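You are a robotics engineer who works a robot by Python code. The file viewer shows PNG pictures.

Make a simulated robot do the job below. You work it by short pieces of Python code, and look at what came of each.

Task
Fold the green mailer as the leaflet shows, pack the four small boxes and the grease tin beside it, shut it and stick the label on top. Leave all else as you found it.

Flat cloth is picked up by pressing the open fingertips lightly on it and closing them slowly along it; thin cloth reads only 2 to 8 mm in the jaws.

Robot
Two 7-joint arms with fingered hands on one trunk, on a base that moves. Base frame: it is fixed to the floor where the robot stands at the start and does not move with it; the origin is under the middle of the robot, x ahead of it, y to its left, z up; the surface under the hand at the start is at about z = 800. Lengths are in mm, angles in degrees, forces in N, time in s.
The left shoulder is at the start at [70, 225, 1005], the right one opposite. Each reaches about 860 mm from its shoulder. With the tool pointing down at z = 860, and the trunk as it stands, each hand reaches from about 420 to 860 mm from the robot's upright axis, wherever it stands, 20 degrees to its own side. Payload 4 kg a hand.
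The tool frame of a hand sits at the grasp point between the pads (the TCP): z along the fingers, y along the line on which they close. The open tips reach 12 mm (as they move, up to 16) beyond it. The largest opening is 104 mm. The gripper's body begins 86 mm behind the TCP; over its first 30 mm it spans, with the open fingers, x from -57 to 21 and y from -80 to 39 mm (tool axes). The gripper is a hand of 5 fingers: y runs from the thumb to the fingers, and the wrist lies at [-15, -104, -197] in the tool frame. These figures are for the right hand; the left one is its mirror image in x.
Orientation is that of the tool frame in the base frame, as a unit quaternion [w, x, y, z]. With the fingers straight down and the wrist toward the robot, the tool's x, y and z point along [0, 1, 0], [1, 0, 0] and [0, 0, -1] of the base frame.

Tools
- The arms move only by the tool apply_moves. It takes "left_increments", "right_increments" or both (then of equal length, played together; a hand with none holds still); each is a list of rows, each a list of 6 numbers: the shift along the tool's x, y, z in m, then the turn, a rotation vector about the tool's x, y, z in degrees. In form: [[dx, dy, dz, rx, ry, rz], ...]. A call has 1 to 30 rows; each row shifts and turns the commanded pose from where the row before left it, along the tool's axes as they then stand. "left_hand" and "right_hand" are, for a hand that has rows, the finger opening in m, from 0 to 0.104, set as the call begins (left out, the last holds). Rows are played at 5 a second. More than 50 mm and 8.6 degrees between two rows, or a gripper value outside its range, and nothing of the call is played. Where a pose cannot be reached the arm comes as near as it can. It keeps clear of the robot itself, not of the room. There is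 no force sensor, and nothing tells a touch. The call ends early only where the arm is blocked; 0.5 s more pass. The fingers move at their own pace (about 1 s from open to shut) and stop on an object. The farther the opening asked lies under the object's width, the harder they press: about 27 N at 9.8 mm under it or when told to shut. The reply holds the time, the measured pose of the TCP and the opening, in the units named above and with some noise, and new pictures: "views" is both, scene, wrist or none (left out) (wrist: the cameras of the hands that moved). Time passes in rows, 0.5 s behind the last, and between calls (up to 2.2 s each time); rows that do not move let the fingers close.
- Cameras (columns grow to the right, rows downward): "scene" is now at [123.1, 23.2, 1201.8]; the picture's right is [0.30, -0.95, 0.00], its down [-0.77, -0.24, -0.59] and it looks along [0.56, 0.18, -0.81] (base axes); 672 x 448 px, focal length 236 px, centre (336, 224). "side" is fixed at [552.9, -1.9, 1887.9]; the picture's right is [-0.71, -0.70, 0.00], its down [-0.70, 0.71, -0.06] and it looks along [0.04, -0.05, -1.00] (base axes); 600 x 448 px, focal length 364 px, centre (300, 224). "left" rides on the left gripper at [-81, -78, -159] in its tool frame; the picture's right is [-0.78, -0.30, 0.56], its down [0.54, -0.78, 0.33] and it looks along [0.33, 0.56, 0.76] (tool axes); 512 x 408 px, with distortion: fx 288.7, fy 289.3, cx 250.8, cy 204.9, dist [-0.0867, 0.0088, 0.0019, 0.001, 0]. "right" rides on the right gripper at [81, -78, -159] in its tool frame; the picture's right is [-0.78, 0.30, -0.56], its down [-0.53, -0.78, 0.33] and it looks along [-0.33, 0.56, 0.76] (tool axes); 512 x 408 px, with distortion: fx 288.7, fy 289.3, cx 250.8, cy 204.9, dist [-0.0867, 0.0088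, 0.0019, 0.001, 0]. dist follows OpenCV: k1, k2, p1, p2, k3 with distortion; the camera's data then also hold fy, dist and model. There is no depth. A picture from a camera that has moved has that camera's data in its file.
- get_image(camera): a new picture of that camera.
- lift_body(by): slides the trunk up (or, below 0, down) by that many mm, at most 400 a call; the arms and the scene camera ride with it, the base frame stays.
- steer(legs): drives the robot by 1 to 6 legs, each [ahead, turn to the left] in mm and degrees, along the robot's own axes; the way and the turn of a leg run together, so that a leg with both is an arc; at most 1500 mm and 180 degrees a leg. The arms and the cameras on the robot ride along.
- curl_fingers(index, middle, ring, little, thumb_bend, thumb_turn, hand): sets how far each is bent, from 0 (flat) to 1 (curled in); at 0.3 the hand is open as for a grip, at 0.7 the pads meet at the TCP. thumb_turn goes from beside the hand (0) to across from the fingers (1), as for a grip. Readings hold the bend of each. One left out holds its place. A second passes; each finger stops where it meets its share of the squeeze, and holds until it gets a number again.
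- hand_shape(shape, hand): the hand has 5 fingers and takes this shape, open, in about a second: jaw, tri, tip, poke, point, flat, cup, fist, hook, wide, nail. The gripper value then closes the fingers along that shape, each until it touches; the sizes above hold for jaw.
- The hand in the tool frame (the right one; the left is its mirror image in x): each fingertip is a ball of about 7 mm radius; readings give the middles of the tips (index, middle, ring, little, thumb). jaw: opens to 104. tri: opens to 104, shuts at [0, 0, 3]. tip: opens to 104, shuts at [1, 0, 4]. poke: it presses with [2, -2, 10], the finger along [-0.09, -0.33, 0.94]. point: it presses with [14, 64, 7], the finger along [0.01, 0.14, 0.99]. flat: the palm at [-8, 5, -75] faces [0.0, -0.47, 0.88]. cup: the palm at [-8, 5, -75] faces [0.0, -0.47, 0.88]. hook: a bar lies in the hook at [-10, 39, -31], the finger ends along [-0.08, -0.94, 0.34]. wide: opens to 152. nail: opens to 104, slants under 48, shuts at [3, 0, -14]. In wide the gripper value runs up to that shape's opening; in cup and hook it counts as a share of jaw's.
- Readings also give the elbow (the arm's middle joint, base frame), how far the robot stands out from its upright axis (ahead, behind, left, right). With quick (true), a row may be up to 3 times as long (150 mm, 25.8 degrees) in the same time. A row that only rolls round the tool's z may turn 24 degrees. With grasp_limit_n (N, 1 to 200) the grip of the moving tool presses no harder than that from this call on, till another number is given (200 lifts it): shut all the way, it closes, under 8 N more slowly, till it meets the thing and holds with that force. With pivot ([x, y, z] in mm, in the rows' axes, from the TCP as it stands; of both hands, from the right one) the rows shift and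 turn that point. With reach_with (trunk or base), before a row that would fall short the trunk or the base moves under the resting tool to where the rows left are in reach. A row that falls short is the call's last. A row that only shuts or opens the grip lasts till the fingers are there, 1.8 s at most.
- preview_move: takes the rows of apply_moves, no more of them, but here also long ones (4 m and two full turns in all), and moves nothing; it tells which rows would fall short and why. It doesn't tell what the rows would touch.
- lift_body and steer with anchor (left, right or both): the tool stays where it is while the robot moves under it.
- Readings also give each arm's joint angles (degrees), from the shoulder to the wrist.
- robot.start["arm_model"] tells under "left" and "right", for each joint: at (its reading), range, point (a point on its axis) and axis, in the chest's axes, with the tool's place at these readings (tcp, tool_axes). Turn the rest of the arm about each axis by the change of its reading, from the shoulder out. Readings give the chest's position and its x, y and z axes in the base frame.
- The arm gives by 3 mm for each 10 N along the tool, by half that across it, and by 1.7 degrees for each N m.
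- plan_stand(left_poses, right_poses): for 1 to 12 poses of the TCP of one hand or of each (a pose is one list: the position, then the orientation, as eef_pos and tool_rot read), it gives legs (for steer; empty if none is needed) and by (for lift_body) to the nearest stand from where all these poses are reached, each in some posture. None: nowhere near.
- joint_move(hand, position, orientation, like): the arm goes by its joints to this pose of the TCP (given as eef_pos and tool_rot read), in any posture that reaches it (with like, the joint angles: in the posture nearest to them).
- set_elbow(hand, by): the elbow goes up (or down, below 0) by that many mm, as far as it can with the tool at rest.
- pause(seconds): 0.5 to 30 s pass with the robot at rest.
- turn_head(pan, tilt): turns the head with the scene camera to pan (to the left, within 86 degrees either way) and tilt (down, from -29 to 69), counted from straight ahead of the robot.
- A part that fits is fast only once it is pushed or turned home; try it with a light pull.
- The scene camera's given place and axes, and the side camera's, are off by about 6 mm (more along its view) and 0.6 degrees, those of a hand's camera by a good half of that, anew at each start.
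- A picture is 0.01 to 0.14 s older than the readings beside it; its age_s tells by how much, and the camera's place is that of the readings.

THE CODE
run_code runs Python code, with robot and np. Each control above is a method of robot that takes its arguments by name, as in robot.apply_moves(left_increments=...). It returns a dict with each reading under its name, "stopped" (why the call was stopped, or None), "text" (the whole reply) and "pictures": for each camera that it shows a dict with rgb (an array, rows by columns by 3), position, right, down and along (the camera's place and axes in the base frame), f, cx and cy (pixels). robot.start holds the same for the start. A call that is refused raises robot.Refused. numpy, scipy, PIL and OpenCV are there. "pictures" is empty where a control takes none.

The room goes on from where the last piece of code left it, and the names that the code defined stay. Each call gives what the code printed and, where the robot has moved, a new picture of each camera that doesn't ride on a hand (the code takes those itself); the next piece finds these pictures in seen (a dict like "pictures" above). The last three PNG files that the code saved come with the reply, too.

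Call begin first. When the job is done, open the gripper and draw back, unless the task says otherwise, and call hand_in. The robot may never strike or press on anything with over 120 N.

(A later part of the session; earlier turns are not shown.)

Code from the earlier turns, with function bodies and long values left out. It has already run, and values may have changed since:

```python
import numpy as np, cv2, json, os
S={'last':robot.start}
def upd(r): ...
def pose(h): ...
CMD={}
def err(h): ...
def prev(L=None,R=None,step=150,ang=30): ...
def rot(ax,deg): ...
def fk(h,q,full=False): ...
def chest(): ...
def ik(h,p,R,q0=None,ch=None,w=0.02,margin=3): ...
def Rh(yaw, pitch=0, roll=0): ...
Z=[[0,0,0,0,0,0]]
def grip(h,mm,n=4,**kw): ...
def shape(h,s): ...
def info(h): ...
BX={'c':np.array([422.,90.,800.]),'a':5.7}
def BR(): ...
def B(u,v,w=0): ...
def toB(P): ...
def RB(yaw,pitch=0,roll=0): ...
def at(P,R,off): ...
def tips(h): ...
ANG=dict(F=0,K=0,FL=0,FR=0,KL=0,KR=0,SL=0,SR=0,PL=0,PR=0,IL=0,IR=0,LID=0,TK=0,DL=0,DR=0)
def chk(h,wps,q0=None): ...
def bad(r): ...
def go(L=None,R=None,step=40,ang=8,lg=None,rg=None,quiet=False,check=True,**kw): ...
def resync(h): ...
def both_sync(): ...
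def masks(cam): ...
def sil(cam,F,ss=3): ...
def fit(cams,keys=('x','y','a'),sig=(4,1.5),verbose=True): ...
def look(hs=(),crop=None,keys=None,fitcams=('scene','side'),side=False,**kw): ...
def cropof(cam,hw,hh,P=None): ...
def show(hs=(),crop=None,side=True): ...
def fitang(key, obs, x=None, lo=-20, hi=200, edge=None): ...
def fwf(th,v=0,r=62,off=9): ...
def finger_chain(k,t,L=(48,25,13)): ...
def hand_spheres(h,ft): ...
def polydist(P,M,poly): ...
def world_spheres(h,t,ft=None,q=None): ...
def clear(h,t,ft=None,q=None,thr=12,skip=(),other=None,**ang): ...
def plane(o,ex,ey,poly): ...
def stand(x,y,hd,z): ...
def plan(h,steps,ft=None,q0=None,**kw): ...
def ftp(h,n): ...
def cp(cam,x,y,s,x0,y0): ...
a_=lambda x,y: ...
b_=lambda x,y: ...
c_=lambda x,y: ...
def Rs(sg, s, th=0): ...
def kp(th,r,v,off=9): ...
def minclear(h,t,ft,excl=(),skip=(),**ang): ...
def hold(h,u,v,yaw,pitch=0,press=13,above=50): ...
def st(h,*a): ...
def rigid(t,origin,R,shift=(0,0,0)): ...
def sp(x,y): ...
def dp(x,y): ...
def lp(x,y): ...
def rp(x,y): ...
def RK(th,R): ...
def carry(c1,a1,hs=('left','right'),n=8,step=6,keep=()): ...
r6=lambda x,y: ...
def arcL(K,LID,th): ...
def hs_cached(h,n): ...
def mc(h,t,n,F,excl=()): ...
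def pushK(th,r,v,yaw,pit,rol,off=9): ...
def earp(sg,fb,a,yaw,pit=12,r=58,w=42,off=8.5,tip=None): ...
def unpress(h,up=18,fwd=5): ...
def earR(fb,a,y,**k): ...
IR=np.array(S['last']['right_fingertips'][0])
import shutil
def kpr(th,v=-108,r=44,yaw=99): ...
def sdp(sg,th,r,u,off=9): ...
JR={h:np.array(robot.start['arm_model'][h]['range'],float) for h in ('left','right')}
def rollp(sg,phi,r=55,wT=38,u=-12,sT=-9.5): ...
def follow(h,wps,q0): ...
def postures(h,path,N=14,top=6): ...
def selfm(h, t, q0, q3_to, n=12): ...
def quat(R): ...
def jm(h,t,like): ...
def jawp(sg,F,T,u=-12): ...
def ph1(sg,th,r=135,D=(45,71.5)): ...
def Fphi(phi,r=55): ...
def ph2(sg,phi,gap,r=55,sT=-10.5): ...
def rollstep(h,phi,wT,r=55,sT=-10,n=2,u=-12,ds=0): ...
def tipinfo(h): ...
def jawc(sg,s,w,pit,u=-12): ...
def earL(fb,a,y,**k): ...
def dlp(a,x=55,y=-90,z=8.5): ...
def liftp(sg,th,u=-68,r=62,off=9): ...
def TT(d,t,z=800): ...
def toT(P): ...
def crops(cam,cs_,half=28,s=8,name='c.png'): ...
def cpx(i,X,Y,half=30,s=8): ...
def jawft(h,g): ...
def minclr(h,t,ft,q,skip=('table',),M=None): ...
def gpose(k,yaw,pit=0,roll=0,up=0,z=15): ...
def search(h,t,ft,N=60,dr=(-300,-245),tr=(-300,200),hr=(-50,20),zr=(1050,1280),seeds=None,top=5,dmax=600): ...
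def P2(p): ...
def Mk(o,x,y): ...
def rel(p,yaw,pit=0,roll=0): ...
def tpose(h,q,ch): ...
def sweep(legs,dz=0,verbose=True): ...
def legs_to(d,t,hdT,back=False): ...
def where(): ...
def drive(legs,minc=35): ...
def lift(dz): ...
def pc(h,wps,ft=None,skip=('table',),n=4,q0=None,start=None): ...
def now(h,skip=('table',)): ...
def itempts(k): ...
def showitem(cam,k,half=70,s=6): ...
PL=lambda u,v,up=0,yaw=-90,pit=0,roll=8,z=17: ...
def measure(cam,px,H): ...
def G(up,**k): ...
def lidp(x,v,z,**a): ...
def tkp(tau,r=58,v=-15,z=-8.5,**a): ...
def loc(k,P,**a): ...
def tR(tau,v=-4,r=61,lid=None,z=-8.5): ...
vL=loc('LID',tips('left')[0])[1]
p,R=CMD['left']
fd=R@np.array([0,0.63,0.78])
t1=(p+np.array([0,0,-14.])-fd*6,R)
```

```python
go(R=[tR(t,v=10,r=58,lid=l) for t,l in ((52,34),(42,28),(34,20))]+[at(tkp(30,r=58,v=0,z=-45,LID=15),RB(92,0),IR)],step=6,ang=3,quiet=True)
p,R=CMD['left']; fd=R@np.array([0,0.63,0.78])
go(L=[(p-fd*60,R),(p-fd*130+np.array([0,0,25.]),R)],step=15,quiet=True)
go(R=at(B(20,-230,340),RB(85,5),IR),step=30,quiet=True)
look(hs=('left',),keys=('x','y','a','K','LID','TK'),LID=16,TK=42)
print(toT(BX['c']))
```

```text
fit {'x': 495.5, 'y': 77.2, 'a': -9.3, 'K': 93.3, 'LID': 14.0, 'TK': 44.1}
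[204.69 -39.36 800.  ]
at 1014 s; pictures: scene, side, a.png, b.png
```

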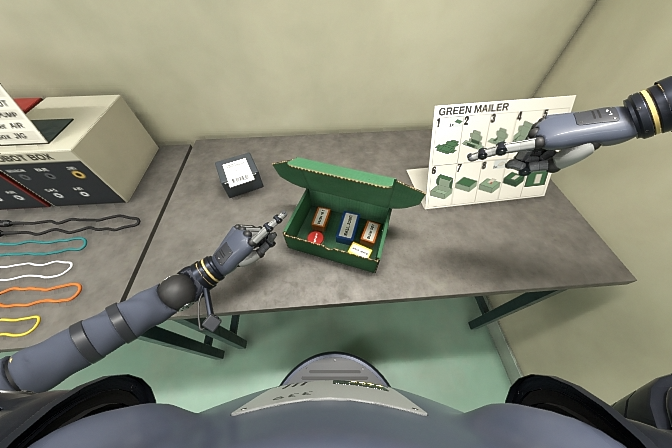

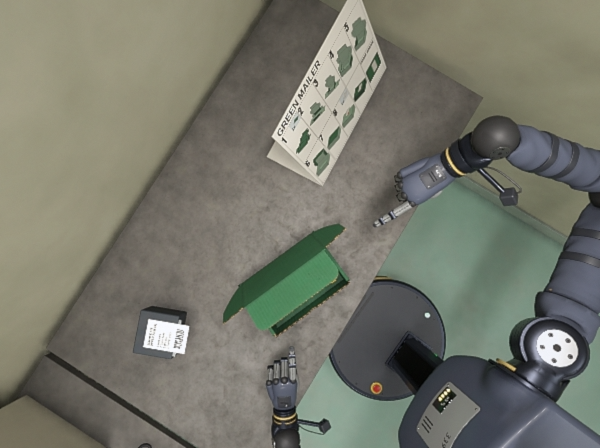

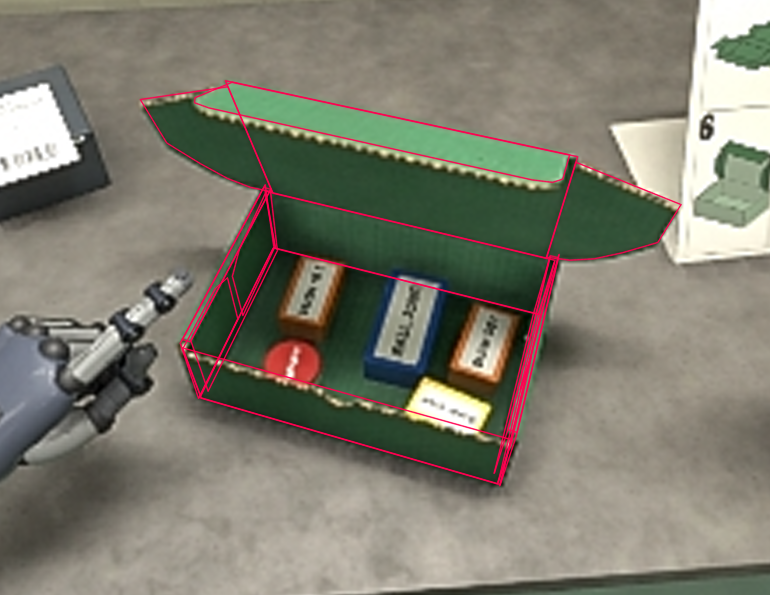

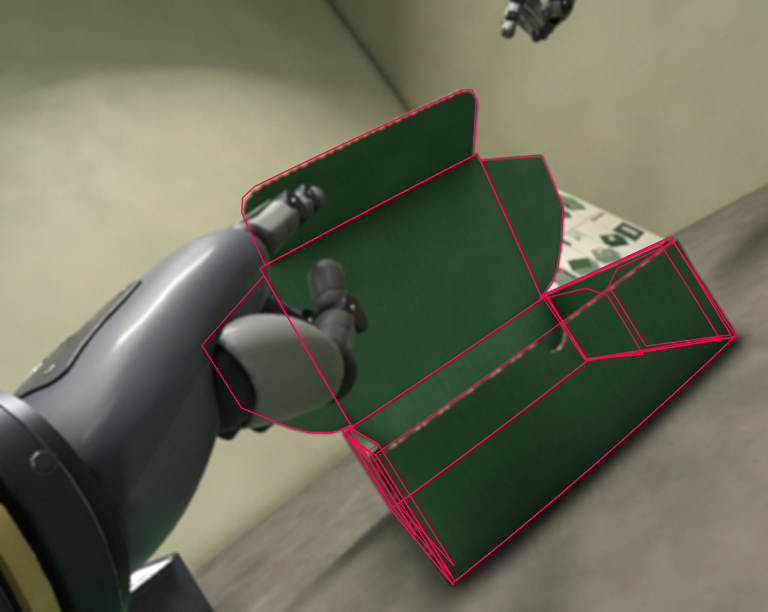

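```python
ANG['K']=91; ANG['LID']=16.3
for h in ('left','right'):
    shape(h,'jaw'); grip(h,36,3)
def pinchw(sg,up=0,u=-45,pit=14,s=2.5): return jawc(sg,s,54+up,pit,u)
wl=[(B(-95,175,190),RB(-70,25)),pinchw(1,55),pinchw(1)]
wr=[(B(-70,-190,215),RB(85,14)),pinchw(-1,55),pinchw(-1)]
plan('left',[(t,{}) for t in wl],ft=jawft('left',36),thr=16); plan('right',[(t,{}) for t in wr],ft=jawft('right',36),thr=16)
_=prev(L=wl); _=prev(R=wr)
```

```text
[-95 175 190] [ 54  64 -59 102 -49  60 110]  
[-45 125 112] [ 63  42 -69  83 -61  74 102]  
[-45 125  57] [ 58  40 -71  78 -62  72  96]  FL:indexT+15 SL:thumbT+14 PL:middleM+11,littleT+12,middleP+14 IL:littleT+10,indexT+11,middleM+11
[ -70 -190  215] [ 58  81 -61 135 102 -43 -23]  
[ -45 -125  112] [ 52  63 -70 121  89 -38 -27]  
[ -45 -125   57] [ 46  61 -72 116  88 -33 -33]  FR:indexT+15 SR:thumbT+14 PR:middleM+11,littleT+12,middleP+14 IR:littleT+10,indexT+11,middleM+11
every row is in reach
left fingertips at the last pose, as now bent (base frame): [[460.0, 186.0, 858.0], [477.0, 182.0, 858.0], [493.0, 180.0, 862.0], [508.0, 178.0, 874.0], [474.0, 233.0, 847.0]]
every row is in reach
right fingertips at the last pose, as now bent (base frame): [[428.0, -13.0, 858.0], [445.0, -16.0, 858.0], [461.0, -18.0, 862.0], [476.0, -22.0, 875.0], [426.0, -63.0, 847.0]]
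at 1020 s; pictures: scene, side
```

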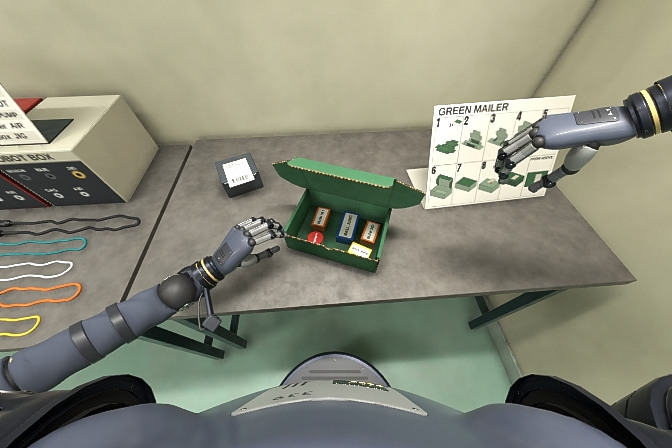

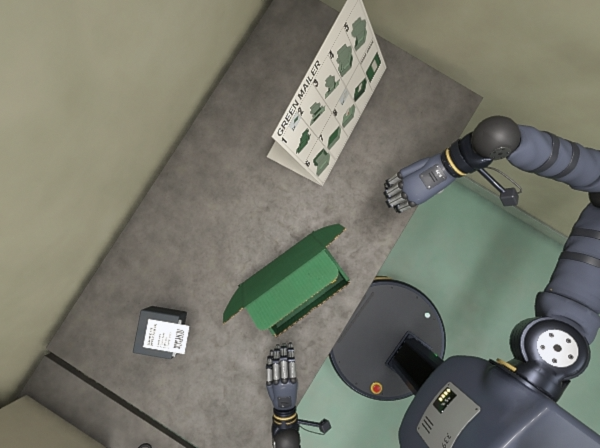

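```python
go(L=wl[:2],step=30); go(R=wr[:2],step=30)
look(keys=('x','y','a'))
go(L=pinchw(1),R=pinchw(-1),step=12)
look(hs=('right','left'))
```

```text
left B [-45.4 124.8 110.5] err [-0.4 -0.5 -1.9] 0.5 gap 35.2 q [ 73  43 -86  83 -51  68  98]
right B [ -46.8 -125.4  112.1] err [-1.8 -0.  -0.3] 0.3 gap 36.6 q [ 55  64 -73 122  90 -37 -27]
fit {'x': 494.1, 'y': 76.7, 'a': -9.4}
left B [-47.1 125.1  56.3] err [-2.1 -0.3 -1.1] 0.5 gap 35.2 q [ 68  41 -86  79 -52  65  92]
right B [ -44.8 -125.6   57.2] err [ 0.2 -0.2 -0.2] 0.3 gap 36.6 q [ 49  61 -76 117  88 -32 -32]
at 1026 s; pictures: scene, side, a.png, b.png
```

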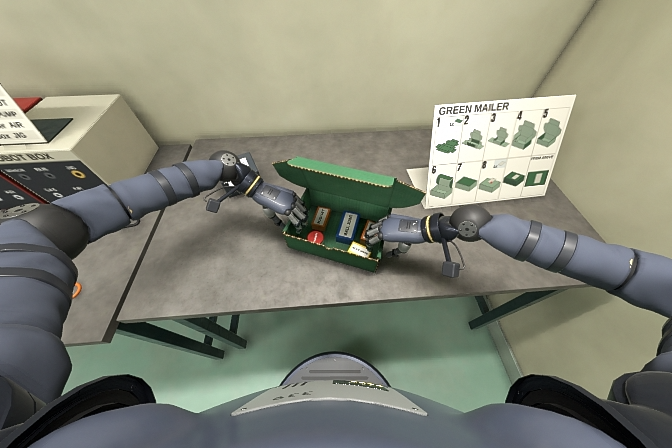

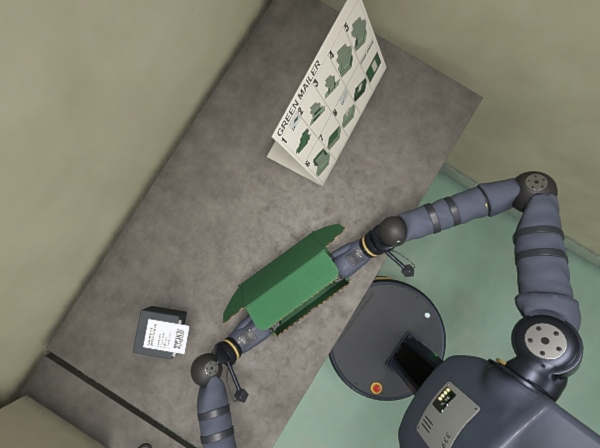

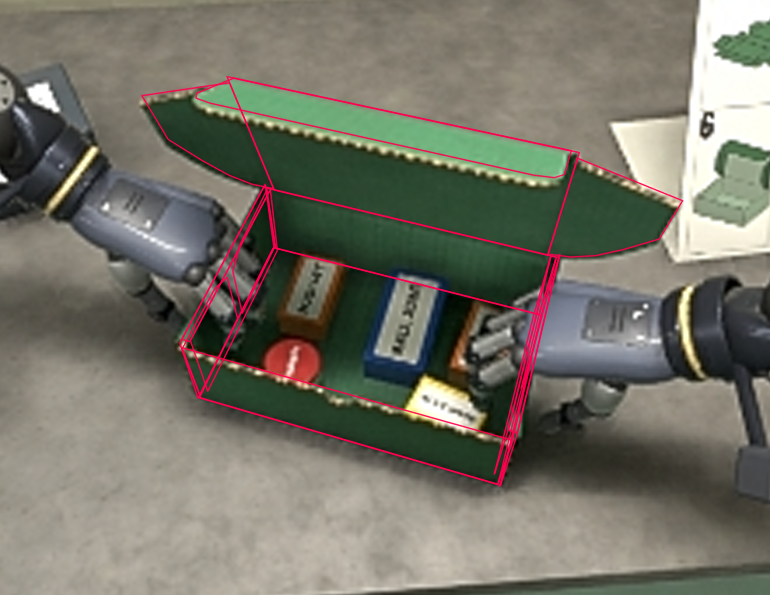

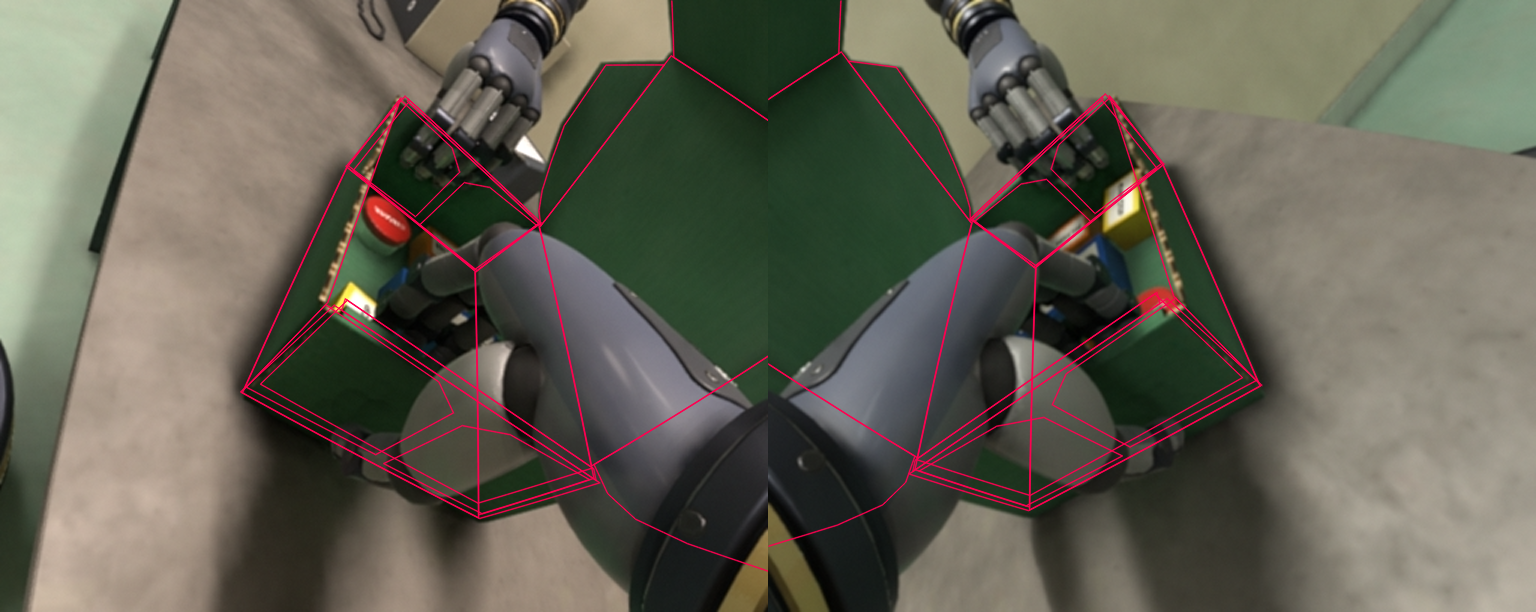

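```python
upd(robot.apply_moves(left_increments=Z*4,right_increments=Z*4,left_hand=0.001,right_hand=0.001)); tipinfo('left'); tipinfo('right')
x,y,hd=S['last']['robot x, y, heading']; c1=np.array([x,y,800])+rot([0,0,1],hd)@np.array([485,0,0.]); print(toT(c1))
carry(c1,hd,n=10,step=5)
go(L=(CMD['left'][0]-np.array([0,0,5.]),CMD['left'][1]),step=2,quiet=True); tipinfo('left')
grip('right',36,3)
go(R=[pinchw(-1,55),(B(-80,-190,150),RB(75,20))],step=25,quiet=True); tipinfo('left')
look(hs=('right','left'),keys=('x','y','a','K','LID','TK'))
```

```text
4.1 idx 9.9 52.7 mid 10.6 54.9 th -8.3 50.0 [ 0.   0.4 -2.1] 0.7
4.3 idx 11.0 55.4 mid 11.1 55.8 th -7.9 52.9 [ 0.1  0.1 -0.1] 0.4
[181.29 -21.17 800.  ]
left B [-109.4  114.3   56.6] err [-0.8  0.4 -0.8] 0.9 gap 3.5 q [ 66  57 -92 105 -60  40 112]
right B [ -32.8 -125.1   57.2] err [-1.1 -0.5 -0.2] 0.5 gap 4.6 q [ 50  55 -71 105 109 -49 -62]
3.5 idx 10.0 54.2 mid 10.4 55.9 th -7.5 50.9 [-0.7  0.6  3.8] 0.5
4.1 idx 11.0 53.6 mid 11.6 55.5 th -7.1 51.6 [-1.5 -0.6  3.4] 0.8
fit {'x': 469.3, 'y': 88.9, 'a': 8.2, 'K': 92.4, 'LID': 14.2, 'TK': 29.5}
at 1039 s; pictures: scene, side, a.png, b.png
```

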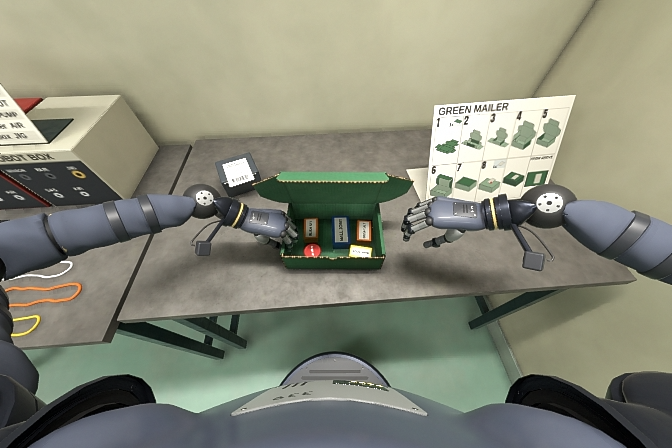

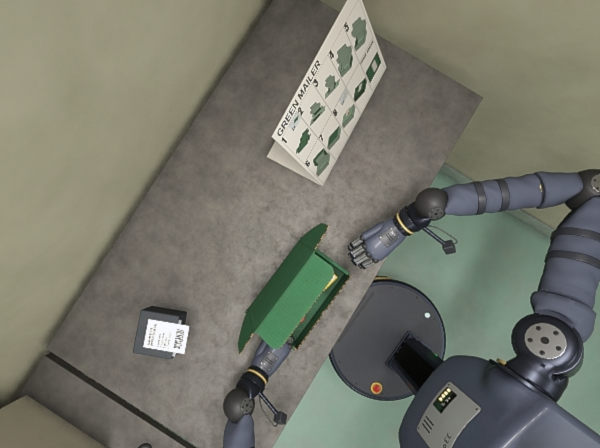

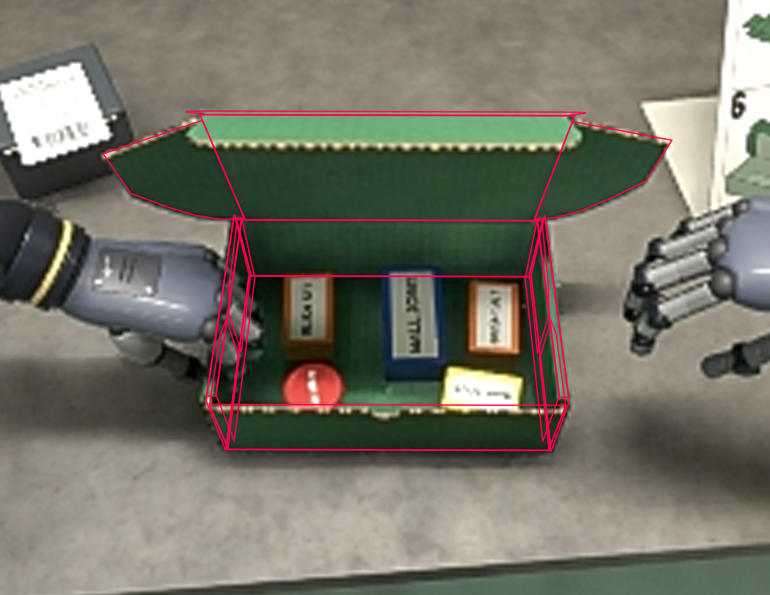

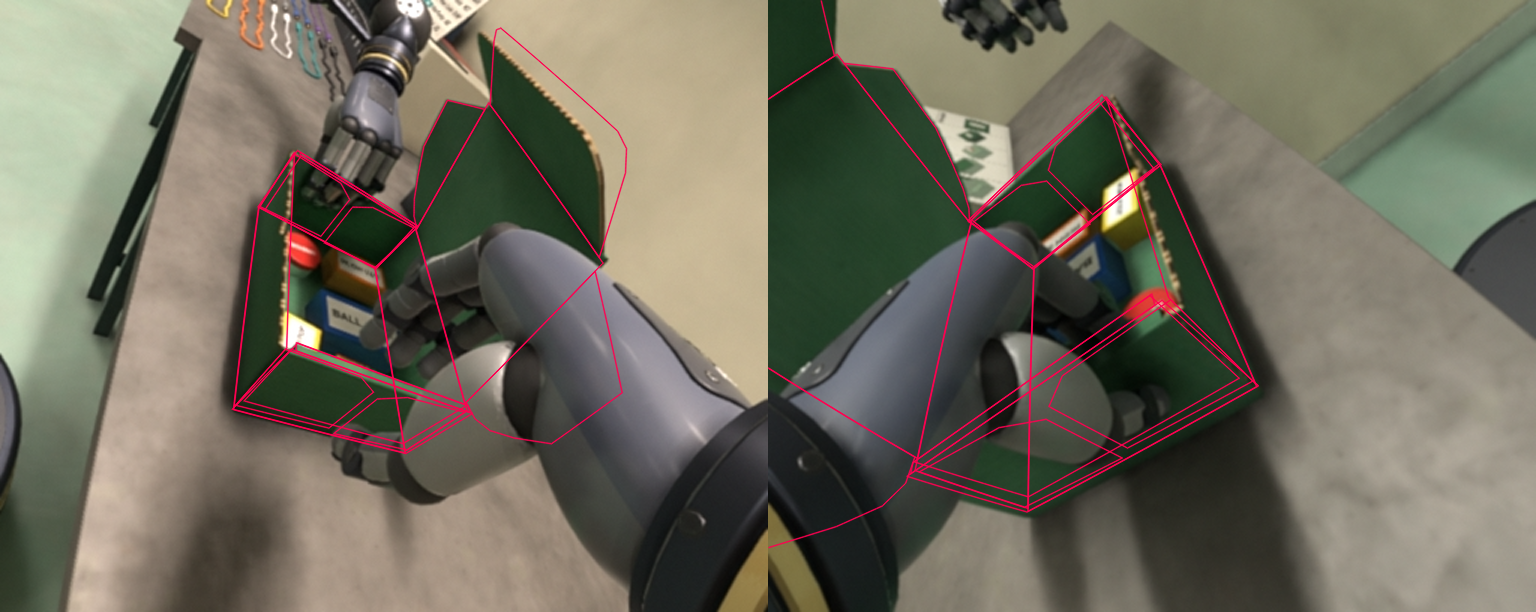

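```python
ANG.update(K=91,LID=16,TK=44)
fit([S['im']['scene'],S['im']['side'],S['im']['right']],('LID','TK'))
def tj(tau,lid,pit,r=57,v=-10,back=0):
    R=RB(0,pit); return (tkp(tau,r=r,v=v,z=0,LID=lid)-R[:,2]*(3.5+back),R)
lam=ANG['LID']; ta=ANG['TK']
ap=[(B(-130,-110,270),RB(40,40)),tj(ta,lam,57,back=55),tj(ta,lam,57)]
fold=[(58,lam-1,66),(72,lam-3,76),(86,lam-5,86),(100,lam-7,95),(108,lam-8,99),(114,lam-8,101)]
oth=world_spheres('left',pose('left'),None,np.array(S['last']['left_joint angles']))
plan('right',[(t,{}) for t in ap],ft=jawft('right',40),other=oth,thr=15)
plan('right',[(tj(*f),{'TK':f[0],'LID':f[1]}) for f in fold],ft=jawft('right',3),other=oth,thr=25)
_=prev(R=ap+[tj(*f) for f in fold])
```

```text
fit {'LID': 15.8, 'TK': 43.7}
[-130 -110  270] [ 51  86 -69 141 157  -3 -77] IK43 
[-63 -10 299] [  33   10  -75  141  123  100 -132]  
[-17 -10 269] [  33   15  -72  134  128   92 -123]  
[-19 -10 257] [   8    9  -58  130  107   63 -123]  TK:indexT-1,middleT+0,thumbT+0
[-16 -10 246] [  10   14  -61  123   92   62 -106]  TK:indexT-1,middleT+0,thumbT+0
[-10 -10 235] [ 13  17 -65 114  79  66 -90]  TK:indexT-1,middleT+0,thumbT+0
[ -2 -10 224] [ 17  18 -68 104  70  72 -78]  TK:indexT-1,middleT-1,thumbT+0
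[  4 -10 217] [ 19  17 -69  99  66  75 -74]  TK:indexT-2,middleT-1,thumbT+0
[  7 -10 212] [ 20  17 -69  96  64  77 -71]  F:cuff+18 TK:indexT-2,middleT-1,thumbT+0
right hand would fall short: row 2, 3, 4, 5, 6, 7, 8, 9, 10, 11 (row 2: joint 4 at its end (1 is at the shoulder); short by 71.0 mm and 18.0 degrees; another posture of the arm reaches the last pose; with reach_with the robot looks for a place from which the rows are in reach)
right fingertips at the last pose, as now bent (base frame): [[475.0, 86.0, 1036.0], [478.0, 69.0, 1036.0], [476.0, 53.0, 1035.0], [466.0, 36.0, 1035.0], [485.0, 81.0, 986.0]]
at 1039 s; pictures: scene, side
```

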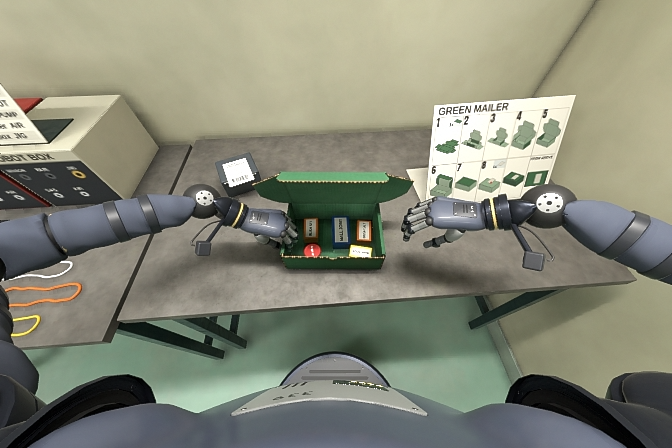

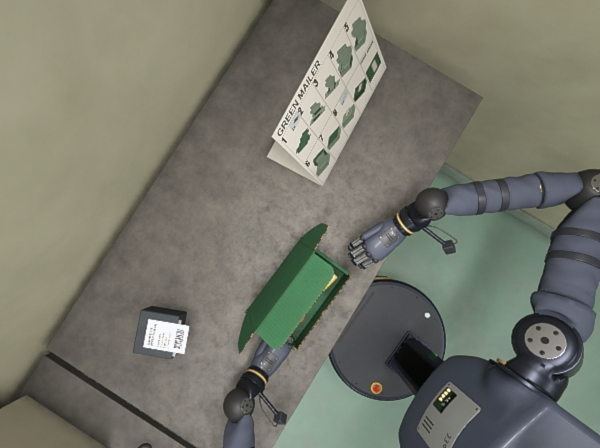

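```python
import inspect
names=['upd','pose','tips','go','prev','rep','err','st','info','tipinfo','grip','shape','curl','jm','B','toB','BR','RB','Rh','RK','rot','Rzy','at','rigid','carry','hold','unpress','jawc','pinchw','jawft','ftp','ftl','ftr','lidp','tkp','dlp','tR','tj','loc','pp','model','ik','fk','chk','plan','clear','minclr','pc','now','postures','search','world_spheres','stand','rel','legs_to','sweep','drive','lift','where','snap','hit','proj','tri','boxview','topview','rectify','look','fit','save','both_sync']
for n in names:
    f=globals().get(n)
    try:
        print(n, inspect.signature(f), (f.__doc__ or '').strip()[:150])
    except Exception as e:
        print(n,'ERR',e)
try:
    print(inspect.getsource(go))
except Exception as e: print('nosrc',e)
print(BX, S.keys())
look(hs=('left','right'))
```

```text
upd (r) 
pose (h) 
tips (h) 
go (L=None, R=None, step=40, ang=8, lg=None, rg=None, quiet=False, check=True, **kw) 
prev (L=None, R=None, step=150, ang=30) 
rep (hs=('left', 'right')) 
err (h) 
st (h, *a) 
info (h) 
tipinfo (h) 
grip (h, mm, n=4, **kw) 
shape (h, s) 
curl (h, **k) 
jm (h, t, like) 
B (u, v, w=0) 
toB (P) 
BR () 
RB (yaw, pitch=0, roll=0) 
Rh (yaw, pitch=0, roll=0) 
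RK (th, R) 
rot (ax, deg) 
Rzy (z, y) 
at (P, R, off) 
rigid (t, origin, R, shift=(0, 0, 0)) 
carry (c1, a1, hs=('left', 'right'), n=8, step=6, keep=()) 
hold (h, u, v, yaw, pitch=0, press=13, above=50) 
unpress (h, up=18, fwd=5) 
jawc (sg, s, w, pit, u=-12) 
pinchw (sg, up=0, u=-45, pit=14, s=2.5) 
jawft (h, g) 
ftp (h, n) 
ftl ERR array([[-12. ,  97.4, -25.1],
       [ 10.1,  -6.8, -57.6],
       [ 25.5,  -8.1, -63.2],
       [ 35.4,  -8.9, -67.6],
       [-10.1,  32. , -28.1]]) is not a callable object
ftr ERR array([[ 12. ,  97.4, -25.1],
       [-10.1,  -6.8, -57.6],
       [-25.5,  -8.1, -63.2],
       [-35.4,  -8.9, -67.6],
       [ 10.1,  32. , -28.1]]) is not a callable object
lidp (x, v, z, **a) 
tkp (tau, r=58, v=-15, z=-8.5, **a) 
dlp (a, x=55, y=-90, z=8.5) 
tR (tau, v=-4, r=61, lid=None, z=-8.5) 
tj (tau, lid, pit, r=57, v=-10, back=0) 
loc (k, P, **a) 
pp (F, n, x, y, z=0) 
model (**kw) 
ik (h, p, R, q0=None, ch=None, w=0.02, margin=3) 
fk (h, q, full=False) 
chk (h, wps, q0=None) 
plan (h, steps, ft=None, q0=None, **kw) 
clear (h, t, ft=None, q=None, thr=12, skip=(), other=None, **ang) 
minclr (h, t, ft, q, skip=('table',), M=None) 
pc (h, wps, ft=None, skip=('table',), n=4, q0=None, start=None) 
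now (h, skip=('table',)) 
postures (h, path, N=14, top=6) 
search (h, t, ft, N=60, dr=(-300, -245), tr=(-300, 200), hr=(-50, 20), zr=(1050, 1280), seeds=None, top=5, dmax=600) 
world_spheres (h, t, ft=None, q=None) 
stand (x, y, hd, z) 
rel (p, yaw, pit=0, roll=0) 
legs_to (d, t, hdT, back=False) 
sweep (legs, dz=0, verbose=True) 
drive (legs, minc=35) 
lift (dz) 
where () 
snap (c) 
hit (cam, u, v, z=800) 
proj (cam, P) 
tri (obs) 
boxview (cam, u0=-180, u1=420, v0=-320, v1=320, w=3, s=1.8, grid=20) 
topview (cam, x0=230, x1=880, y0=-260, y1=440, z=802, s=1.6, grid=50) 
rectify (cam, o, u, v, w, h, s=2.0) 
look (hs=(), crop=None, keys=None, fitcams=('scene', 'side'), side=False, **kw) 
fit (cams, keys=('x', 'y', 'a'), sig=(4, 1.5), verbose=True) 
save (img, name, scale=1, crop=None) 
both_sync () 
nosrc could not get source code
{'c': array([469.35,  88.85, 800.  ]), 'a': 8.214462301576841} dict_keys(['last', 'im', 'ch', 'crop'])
at 1039 s; pictures: a.png, b.png
```

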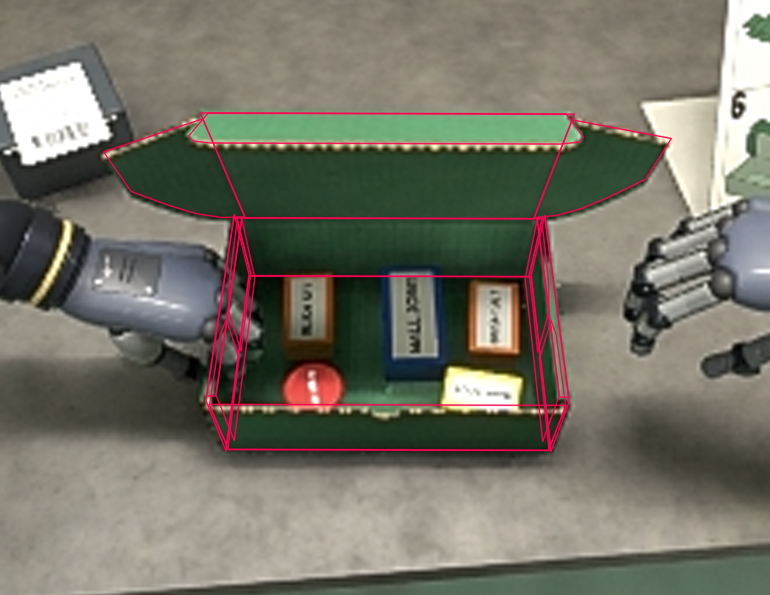

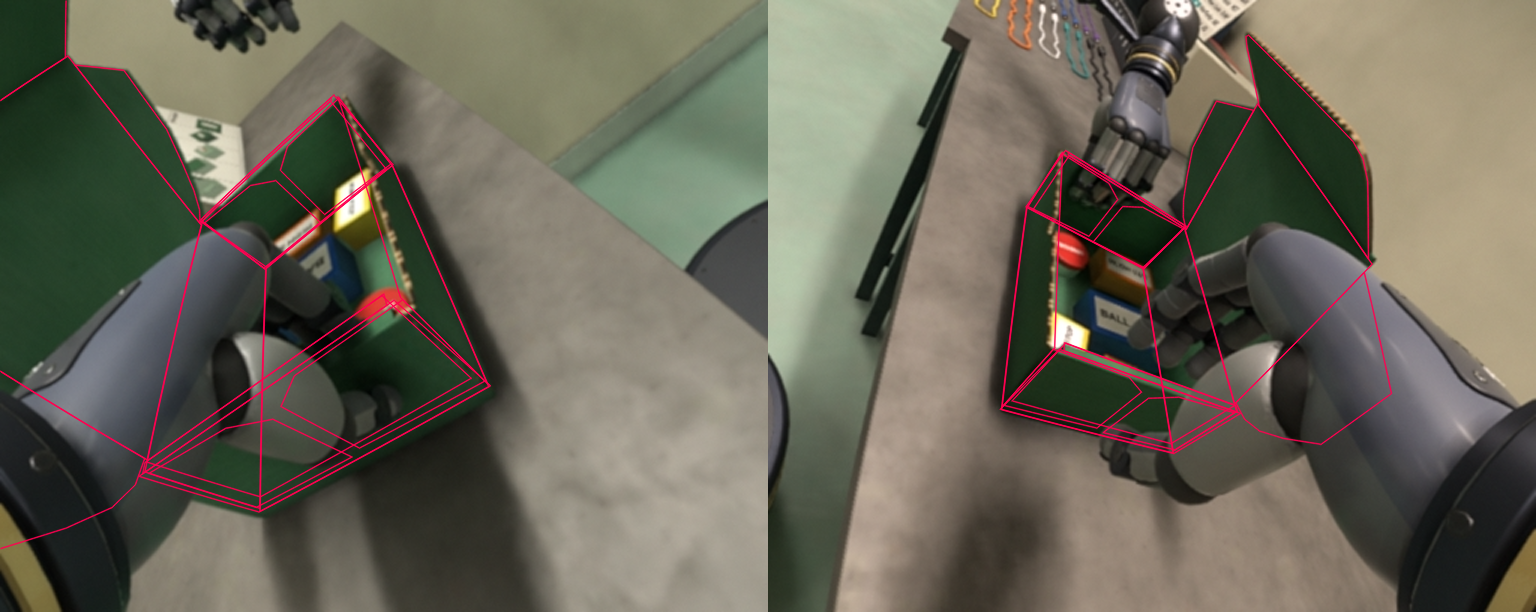

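```python
import dis
np.set_printoptions(precision=1,suppress=True,linewidth=200)
print(S['last'].keys())
info('left'); info('right')
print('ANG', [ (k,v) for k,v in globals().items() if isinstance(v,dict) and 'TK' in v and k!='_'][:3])
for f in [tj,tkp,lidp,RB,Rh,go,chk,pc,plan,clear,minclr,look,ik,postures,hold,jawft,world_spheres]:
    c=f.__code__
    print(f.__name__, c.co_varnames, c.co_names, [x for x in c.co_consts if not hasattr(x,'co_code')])
t=tj(44,16,57); print(toB(t[0]), BR().T@t[1])
print(np.round(BR().T@RB(0,0),2)); print(np.round(BR().T@RB(0,30),2)); print(np.round(BR().T@RB(30,0),2)); print(np.round(BR().T@RB(0,0,30),2))
```

```text
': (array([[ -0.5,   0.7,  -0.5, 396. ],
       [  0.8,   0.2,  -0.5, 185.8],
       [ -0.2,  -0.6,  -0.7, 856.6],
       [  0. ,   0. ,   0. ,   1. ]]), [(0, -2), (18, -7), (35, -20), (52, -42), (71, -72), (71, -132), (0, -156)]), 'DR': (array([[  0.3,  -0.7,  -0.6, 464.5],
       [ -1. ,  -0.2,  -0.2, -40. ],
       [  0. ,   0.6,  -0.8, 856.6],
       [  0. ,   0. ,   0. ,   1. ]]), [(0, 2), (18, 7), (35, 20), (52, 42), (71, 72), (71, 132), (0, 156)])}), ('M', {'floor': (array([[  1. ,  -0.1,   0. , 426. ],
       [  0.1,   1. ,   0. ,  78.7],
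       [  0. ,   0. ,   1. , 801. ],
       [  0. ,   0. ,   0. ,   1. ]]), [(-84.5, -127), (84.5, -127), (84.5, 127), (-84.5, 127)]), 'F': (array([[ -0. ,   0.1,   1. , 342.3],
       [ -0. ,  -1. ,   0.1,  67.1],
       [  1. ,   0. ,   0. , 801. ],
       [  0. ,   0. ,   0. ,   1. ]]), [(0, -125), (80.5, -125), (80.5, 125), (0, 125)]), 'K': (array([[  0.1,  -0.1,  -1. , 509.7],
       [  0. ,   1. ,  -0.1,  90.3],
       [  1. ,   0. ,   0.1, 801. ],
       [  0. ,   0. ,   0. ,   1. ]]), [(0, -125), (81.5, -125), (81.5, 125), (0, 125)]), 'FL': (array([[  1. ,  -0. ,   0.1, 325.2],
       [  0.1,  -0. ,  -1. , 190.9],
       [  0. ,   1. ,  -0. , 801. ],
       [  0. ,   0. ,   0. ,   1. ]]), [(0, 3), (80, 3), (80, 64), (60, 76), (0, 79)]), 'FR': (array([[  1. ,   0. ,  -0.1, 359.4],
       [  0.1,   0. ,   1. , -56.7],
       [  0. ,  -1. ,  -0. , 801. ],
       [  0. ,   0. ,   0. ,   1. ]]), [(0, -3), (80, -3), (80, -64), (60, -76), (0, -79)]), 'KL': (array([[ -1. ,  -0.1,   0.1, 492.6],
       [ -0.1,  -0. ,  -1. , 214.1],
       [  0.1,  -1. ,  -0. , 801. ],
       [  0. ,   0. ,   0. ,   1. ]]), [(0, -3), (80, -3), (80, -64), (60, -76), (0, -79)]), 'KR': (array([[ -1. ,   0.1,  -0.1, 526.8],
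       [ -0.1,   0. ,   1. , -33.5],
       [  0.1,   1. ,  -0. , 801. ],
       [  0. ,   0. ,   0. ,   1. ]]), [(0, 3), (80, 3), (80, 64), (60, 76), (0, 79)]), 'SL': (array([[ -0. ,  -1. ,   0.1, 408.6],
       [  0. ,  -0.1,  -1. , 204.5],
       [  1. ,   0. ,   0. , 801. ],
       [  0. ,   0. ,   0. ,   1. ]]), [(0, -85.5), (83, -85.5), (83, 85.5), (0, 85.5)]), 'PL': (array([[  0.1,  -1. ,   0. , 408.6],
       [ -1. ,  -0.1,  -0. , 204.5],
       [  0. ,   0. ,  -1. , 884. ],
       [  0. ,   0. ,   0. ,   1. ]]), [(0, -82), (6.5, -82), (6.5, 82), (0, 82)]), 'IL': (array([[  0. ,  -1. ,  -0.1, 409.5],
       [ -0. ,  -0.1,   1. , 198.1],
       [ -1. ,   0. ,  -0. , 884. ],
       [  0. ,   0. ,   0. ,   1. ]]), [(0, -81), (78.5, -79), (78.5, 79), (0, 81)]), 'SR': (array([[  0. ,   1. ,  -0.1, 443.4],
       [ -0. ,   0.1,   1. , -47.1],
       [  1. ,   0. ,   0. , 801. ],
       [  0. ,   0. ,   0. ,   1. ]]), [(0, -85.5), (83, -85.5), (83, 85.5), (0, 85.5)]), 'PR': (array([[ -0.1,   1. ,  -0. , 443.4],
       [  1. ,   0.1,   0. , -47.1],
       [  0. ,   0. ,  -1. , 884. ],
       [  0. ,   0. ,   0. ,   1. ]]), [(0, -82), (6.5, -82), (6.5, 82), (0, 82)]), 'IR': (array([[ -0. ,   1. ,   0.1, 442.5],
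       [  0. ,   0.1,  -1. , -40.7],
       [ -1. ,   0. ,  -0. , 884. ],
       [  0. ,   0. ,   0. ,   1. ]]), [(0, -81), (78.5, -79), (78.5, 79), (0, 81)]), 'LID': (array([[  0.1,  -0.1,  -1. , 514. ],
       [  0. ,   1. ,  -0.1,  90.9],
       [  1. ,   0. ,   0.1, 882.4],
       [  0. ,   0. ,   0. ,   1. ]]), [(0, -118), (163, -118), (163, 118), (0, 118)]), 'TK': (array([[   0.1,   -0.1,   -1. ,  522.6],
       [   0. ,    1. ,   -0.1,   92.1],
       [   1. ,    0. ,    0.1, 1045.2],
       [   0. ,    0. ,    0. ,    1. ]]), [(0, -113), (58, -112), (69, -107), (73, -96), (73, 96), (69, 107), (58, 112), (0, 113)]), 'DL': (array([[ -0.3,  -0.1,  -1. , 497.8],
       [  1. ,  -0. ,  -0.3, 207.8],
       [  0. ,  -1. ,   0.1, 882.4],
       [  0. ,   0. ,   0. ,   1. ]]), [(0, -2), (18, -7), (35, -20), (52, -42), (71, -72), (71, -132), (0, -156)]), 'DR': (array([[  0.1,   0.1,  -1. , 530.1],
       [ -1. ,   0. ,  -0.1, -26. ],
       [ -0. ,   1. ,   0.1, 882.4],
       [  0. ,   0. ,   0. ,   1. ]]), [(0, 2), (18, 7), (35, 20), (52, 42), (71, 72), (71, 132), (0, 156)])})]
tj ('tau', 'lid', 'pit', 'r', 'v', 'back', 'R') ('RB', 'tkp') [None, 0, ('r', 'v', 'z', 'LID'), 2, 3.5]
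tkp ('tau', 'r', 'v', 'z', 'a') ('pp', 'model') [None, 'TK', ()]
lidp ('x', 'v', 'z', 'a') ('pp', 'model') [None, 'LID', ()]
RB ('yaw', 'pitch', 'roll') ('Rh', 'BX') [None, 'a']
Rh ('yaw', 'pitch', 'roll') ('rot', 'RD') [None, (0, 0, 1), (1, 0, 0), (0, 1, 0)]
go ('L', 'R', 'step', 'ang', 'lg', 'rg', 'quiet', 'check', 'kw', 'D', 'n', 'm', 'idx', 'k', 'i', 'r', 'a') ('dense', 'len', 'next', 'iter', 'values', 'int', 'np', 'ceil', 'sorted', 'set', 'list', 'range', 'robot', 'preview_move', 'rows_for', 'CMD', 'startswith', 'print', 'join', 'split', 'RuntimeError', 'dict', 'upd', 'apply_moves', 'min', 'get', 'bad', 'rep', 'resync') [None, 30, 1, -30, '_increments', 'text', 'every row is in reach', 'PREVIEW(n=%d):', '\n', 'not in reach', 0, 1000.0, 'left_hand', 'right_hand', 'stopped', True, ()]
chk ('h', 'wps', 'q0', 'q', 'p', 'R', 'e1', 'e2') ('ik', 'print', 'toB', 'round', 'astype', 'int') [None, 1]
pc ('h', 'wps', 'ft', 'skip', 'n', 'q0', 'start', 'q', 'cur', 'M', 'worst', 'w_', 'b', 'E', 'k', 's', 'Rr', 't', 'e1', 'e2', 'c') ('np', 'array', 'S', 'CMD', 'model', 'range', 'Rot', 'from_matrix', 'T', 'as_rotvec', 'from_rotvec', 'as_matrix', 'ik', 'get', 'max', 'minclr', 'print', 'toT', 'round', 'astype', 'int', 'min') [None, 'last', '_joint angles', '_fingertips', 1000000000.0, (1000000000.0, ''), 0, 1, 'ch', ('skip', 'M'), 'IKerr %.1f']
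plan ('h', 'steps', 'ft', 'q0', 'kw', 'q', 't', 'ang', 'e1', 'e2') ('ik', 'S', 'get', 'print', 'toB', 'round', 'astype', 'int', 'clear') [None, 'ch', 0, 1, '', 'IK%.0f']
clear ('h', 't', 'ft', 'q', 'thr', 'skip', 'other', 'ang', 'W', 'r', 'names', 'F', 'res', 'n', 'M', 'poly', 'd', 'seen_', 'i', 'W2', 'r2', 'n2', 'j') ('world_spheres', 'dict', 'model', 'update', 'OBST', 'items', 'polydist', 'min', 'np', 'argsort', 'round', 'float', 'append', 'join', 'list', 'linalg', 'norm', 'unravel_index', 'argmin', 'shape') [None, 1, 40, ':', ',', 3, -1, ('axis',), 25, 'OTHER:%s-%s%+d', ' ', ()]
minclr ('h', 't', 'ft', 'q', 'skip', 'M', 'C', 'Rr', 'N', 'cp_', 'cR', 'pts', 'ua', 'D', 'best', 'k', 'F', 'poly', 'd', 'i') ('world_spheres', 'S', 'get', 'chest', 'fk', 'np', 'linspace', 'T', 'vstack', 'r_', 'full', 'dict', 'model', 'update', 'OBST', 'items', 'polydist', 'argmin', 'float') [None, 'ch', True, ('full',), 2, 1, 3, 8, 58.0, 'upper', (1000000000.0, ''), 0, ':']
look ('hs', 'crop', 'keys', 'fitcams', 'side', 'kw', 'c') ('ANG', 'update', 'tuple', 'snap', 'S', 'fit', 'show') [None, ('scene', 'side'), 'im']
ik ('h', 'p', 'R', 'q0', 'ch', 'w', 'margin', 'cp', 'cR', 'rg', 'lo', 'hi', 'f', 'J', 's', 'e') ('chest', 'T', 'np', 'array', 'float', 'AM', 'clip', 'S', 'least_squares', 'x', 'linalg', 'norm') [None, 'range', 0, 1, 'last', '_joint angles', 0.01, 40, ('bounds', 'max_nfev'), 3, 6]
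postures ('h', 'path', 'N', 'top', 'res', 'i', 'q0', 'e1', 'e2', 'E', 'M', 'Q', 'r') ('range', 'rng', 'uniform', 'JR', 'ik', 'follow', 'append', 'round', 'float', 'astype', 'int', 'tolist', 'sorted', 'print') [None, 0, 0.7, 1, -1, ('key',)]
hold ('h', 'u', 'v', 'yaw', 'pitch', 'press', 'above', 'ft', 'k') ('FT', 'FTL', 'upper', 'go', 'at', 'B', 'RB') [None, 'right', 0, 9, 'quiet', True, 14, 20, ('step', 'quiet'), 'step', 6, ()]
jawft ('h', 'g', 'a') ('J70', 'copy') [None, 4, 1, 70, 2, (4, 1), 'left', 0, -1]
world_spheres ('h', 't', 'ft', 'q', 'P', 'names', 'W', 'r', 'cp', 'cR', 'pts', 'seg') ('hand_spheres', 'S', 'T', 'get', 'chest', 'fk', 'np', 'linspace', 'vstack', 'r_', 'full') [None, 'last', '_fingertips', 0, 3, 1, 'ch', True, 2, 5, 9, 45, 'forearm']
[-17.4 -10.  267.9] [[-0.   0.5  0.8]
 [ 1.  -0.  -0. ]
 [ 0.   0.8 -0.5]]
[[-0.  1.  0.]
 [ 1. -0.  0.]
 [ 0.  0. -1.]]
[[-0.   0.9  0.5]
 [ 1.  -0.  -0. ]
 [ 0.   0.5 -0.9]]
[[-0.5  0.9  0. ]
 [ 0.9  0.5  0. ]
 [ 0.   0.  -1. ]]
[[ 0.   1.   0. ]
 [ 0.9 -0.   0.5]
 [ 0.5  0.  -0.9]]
at 1039 s; pictures: none, as the robot has not moved
```

```python
info('left'); info('right')
print([k for k in S['last'].keys()])
print(ANG)
print('chest',chest()[0], toB(chest()[0]))
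q=np.array(S['last']['right_joint angles'])
for nm,t in [('pre',tj(44,16,57,back=55)),('pinch',tj(44,16,57)),('pre35',tj(44,16,57,back=35))]:
    qq,e1,e2=ik('right',t[0],t[1],q)
    print(nm,toB(t[0]),qq,e1,e2)
o=fk('right',q,full=True)
print([toB(p) for p in o[2]] if len(o)>2 else o)
```

```text
jaw 4.1 [0.69, 0.69, 0.69, 0.67, 0.68, 1.0] [[-2.8, 8.0, 4.2], [11.3, 8.9, 2.5], [28.0, 10.2, -0.5], [43.9, 12.2, -11.8], [0.4, -10.1, 1.9]]
jaw 34.3 [0.56, 0.56, 0.57, 0.56, 0.56, 1.0] [[5.3, 25.1, 4.2], [-10.5, 25.3, 4.2], [-27.4, 24.6, 0.1], [-41.8, 27.1, -12.3], [0.1, -26.0, 3.1]]
['stopped', 'text', 'time_s', 'left_eef_pos', 'left_tool_rot', 'left_finger_gap', 'left_shape', 'left_bend', 'left_fingertips', 'left_joint angles', 'left_elbow', 'right_eef_pos', 'right_tool_rot', 'right_finger_gap', 'right_shape', 'right_bend', 'right_fingertips', 'right_joint angles', 'right_elbow', "right joints allow a turn about the tool's z of", 'trunk travel left (down, up)', 'robot x, y, heading', 'stands out', 'chest position', 'chest axes', 'head pan, tilt', 'pictures']
{'F': 88, 'K': 91, 'FL': 90, 'FR': 90, 'KL': 90, 'KR': 90, 'SL': 90, 'SR': 90, 'PL': 90, 'PR': 90, 'IL': 90, 'IR': 90, 'LID': 15.780958802925165, 'TK': 43.66732328276098, 'DL': 8.928249248392774, 'DR': -0.1973392028220782}
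chest [  -6.    17.2 1202.8] [-480.7   -3.   402.8]
pre [-63.5 -10.  297.9] [  22.7    6.8  -69.1  140.8  119.3   90.7 -137.3] 0.03182449856823233 0.011635711437329865
pinch [-17.4 -10.  267.9] [  20.9   10.1  -62.6  133.6  123.3   81.2 -130.3] 0.021501939547188542 0.01091233524919777
pre35 [-46.7 -10.  287. ] [  25.1    9.6  -68.7  138.4  122.1   90.2 -132.7] 0.0732109464402181 0.00934573669174332
[array([-430.3, -184.4, -799.9]), array([-440.3, -253.6, -799.9]), array([-440.1, -351.8, -813.1]), array([-420.4, -580. , -849.3]), array([-329.7, -540. , -870.1]), array([-159.2, -420.6, -903.2]), array([-141.3, -378.1, -933.3])]
at 1039 s; pictures: none, as the robot has not moved
```

```python
print(JR)
print(S['last']['right_joint angles'], S['last']['left_joint angles'], S['last']['robot x, y, heading'], S['last']['trunk travel left (down, up)'])
c=stand.__code__; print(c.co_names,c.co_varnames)
print(S['ch'])
cp0,cR0=chest()
lam=16
fold=[(58,lam-1,66),(72,lam-3,76),(86,lam-5,86),(100,lam-7,95),(108,lam-8,99),(114,lam-8,101)]
path=[(B(-100,-150,230),RB(55,30)),(B(-90,-70,290),RB(25,50)),tj(44,16,57,back=55),tj(44,16,57)]+[tj(*f) for f in fold]
for back in (0,60,100):
    S['ch']=(cp0-BR()@np.array([back,0,0.]),cR0)
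    print('back',back)
    pc('right',path,ft=jawft('right',36))
    pc('left',[CMD['left']])
S['ch']=None
```

```text
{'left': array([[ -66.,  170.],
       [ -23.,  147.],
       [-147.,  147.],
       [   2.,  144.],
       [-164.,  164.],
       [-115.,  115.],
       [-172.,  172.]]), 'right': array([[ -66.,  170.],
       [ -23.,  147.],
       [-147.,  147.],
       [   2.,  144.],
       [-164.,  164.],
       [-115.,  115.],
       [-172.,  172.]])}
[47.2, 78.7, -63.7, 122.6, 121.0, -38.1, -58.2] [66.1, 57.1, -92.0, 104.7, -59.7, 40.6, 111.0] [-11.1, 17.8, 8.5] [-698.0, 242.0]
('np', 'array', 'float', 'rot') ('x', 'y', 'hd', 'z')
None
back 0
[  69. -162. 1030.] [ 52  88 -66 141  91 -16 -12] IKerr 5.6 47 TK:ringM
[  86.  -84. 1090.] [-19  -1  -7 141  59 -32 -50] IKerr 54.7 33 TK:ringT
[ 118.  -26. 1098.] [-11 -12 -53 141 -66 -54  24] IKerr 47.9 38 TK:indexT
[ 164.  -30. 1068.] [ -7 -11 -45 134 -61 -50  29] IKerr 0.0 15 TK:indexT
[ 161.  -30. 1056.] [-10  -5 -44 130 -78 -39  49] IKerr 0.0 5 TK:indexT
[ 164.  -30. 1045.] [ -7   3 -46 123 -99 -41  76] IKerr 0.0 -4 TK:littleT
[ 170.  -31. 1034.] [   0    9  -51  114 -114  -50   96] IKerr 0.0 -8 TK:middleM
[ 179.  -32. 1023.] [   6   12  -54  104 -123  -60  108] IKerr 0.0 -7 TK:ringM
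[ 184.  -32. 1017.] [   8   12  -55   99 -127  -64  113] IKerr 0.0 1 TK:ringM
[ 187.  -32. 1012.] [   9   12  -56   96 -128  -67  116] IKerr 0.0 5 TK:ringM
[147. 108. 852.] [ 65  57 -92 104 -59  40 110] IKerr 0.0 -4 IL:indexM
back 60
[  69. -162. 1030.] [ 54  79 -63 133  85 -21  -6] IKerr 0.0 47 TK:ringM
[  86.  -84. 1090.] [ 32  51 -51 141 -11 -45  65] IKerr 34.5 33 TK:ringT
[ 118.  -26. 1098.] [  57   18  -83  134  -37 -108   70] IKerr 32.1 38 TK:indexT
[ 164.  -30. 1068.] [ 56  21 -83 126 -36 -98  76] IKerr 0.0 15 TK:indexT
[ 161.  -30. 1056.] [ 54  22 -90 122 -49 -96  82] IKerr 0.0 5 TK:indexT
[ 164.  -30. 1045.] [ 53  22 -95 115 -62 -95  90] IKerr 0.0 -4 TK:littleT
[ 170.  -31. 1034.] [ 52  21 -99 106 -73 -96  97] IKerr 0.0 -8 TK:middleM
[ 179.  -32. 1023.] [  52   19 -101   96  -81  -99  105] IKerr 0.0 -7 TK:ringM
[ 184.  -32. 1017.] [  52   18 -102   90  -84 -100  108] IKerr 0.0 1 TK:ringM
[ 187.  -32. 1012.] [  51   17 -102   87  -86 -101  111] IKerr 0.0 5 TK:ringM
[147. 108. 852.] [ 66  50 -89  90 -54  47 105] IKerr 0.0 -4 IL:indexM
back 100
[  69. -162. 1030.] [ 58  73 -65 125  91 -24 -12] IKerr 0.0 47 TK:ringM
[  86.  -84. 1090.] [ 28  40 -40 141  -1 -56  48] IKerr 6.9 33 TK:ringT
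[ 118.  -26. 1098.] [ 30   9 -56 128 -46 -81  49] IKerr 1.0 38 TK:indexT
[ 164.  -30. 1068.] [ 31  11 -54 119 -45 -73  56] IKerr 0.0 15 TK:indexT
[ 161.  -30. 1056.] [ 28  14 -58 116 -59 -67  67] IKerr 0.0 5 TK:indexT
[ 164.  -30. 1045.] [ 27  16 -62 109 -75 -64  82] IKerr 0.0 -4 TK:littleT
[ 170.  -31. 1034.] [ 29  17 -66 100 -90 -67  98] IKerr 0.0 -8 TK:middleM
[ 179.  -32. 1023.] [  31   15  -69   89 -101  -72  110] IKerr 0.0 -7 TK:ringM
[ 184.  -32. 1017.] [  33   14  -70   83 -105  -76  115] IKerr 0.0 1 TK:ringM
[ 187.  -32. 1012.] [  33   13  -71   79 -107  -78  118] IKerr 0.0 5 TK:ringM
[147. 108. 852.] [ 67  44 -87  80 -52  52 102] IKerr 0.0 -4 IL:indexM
at 1039 s; pictures: none, as the robot has not moved
```

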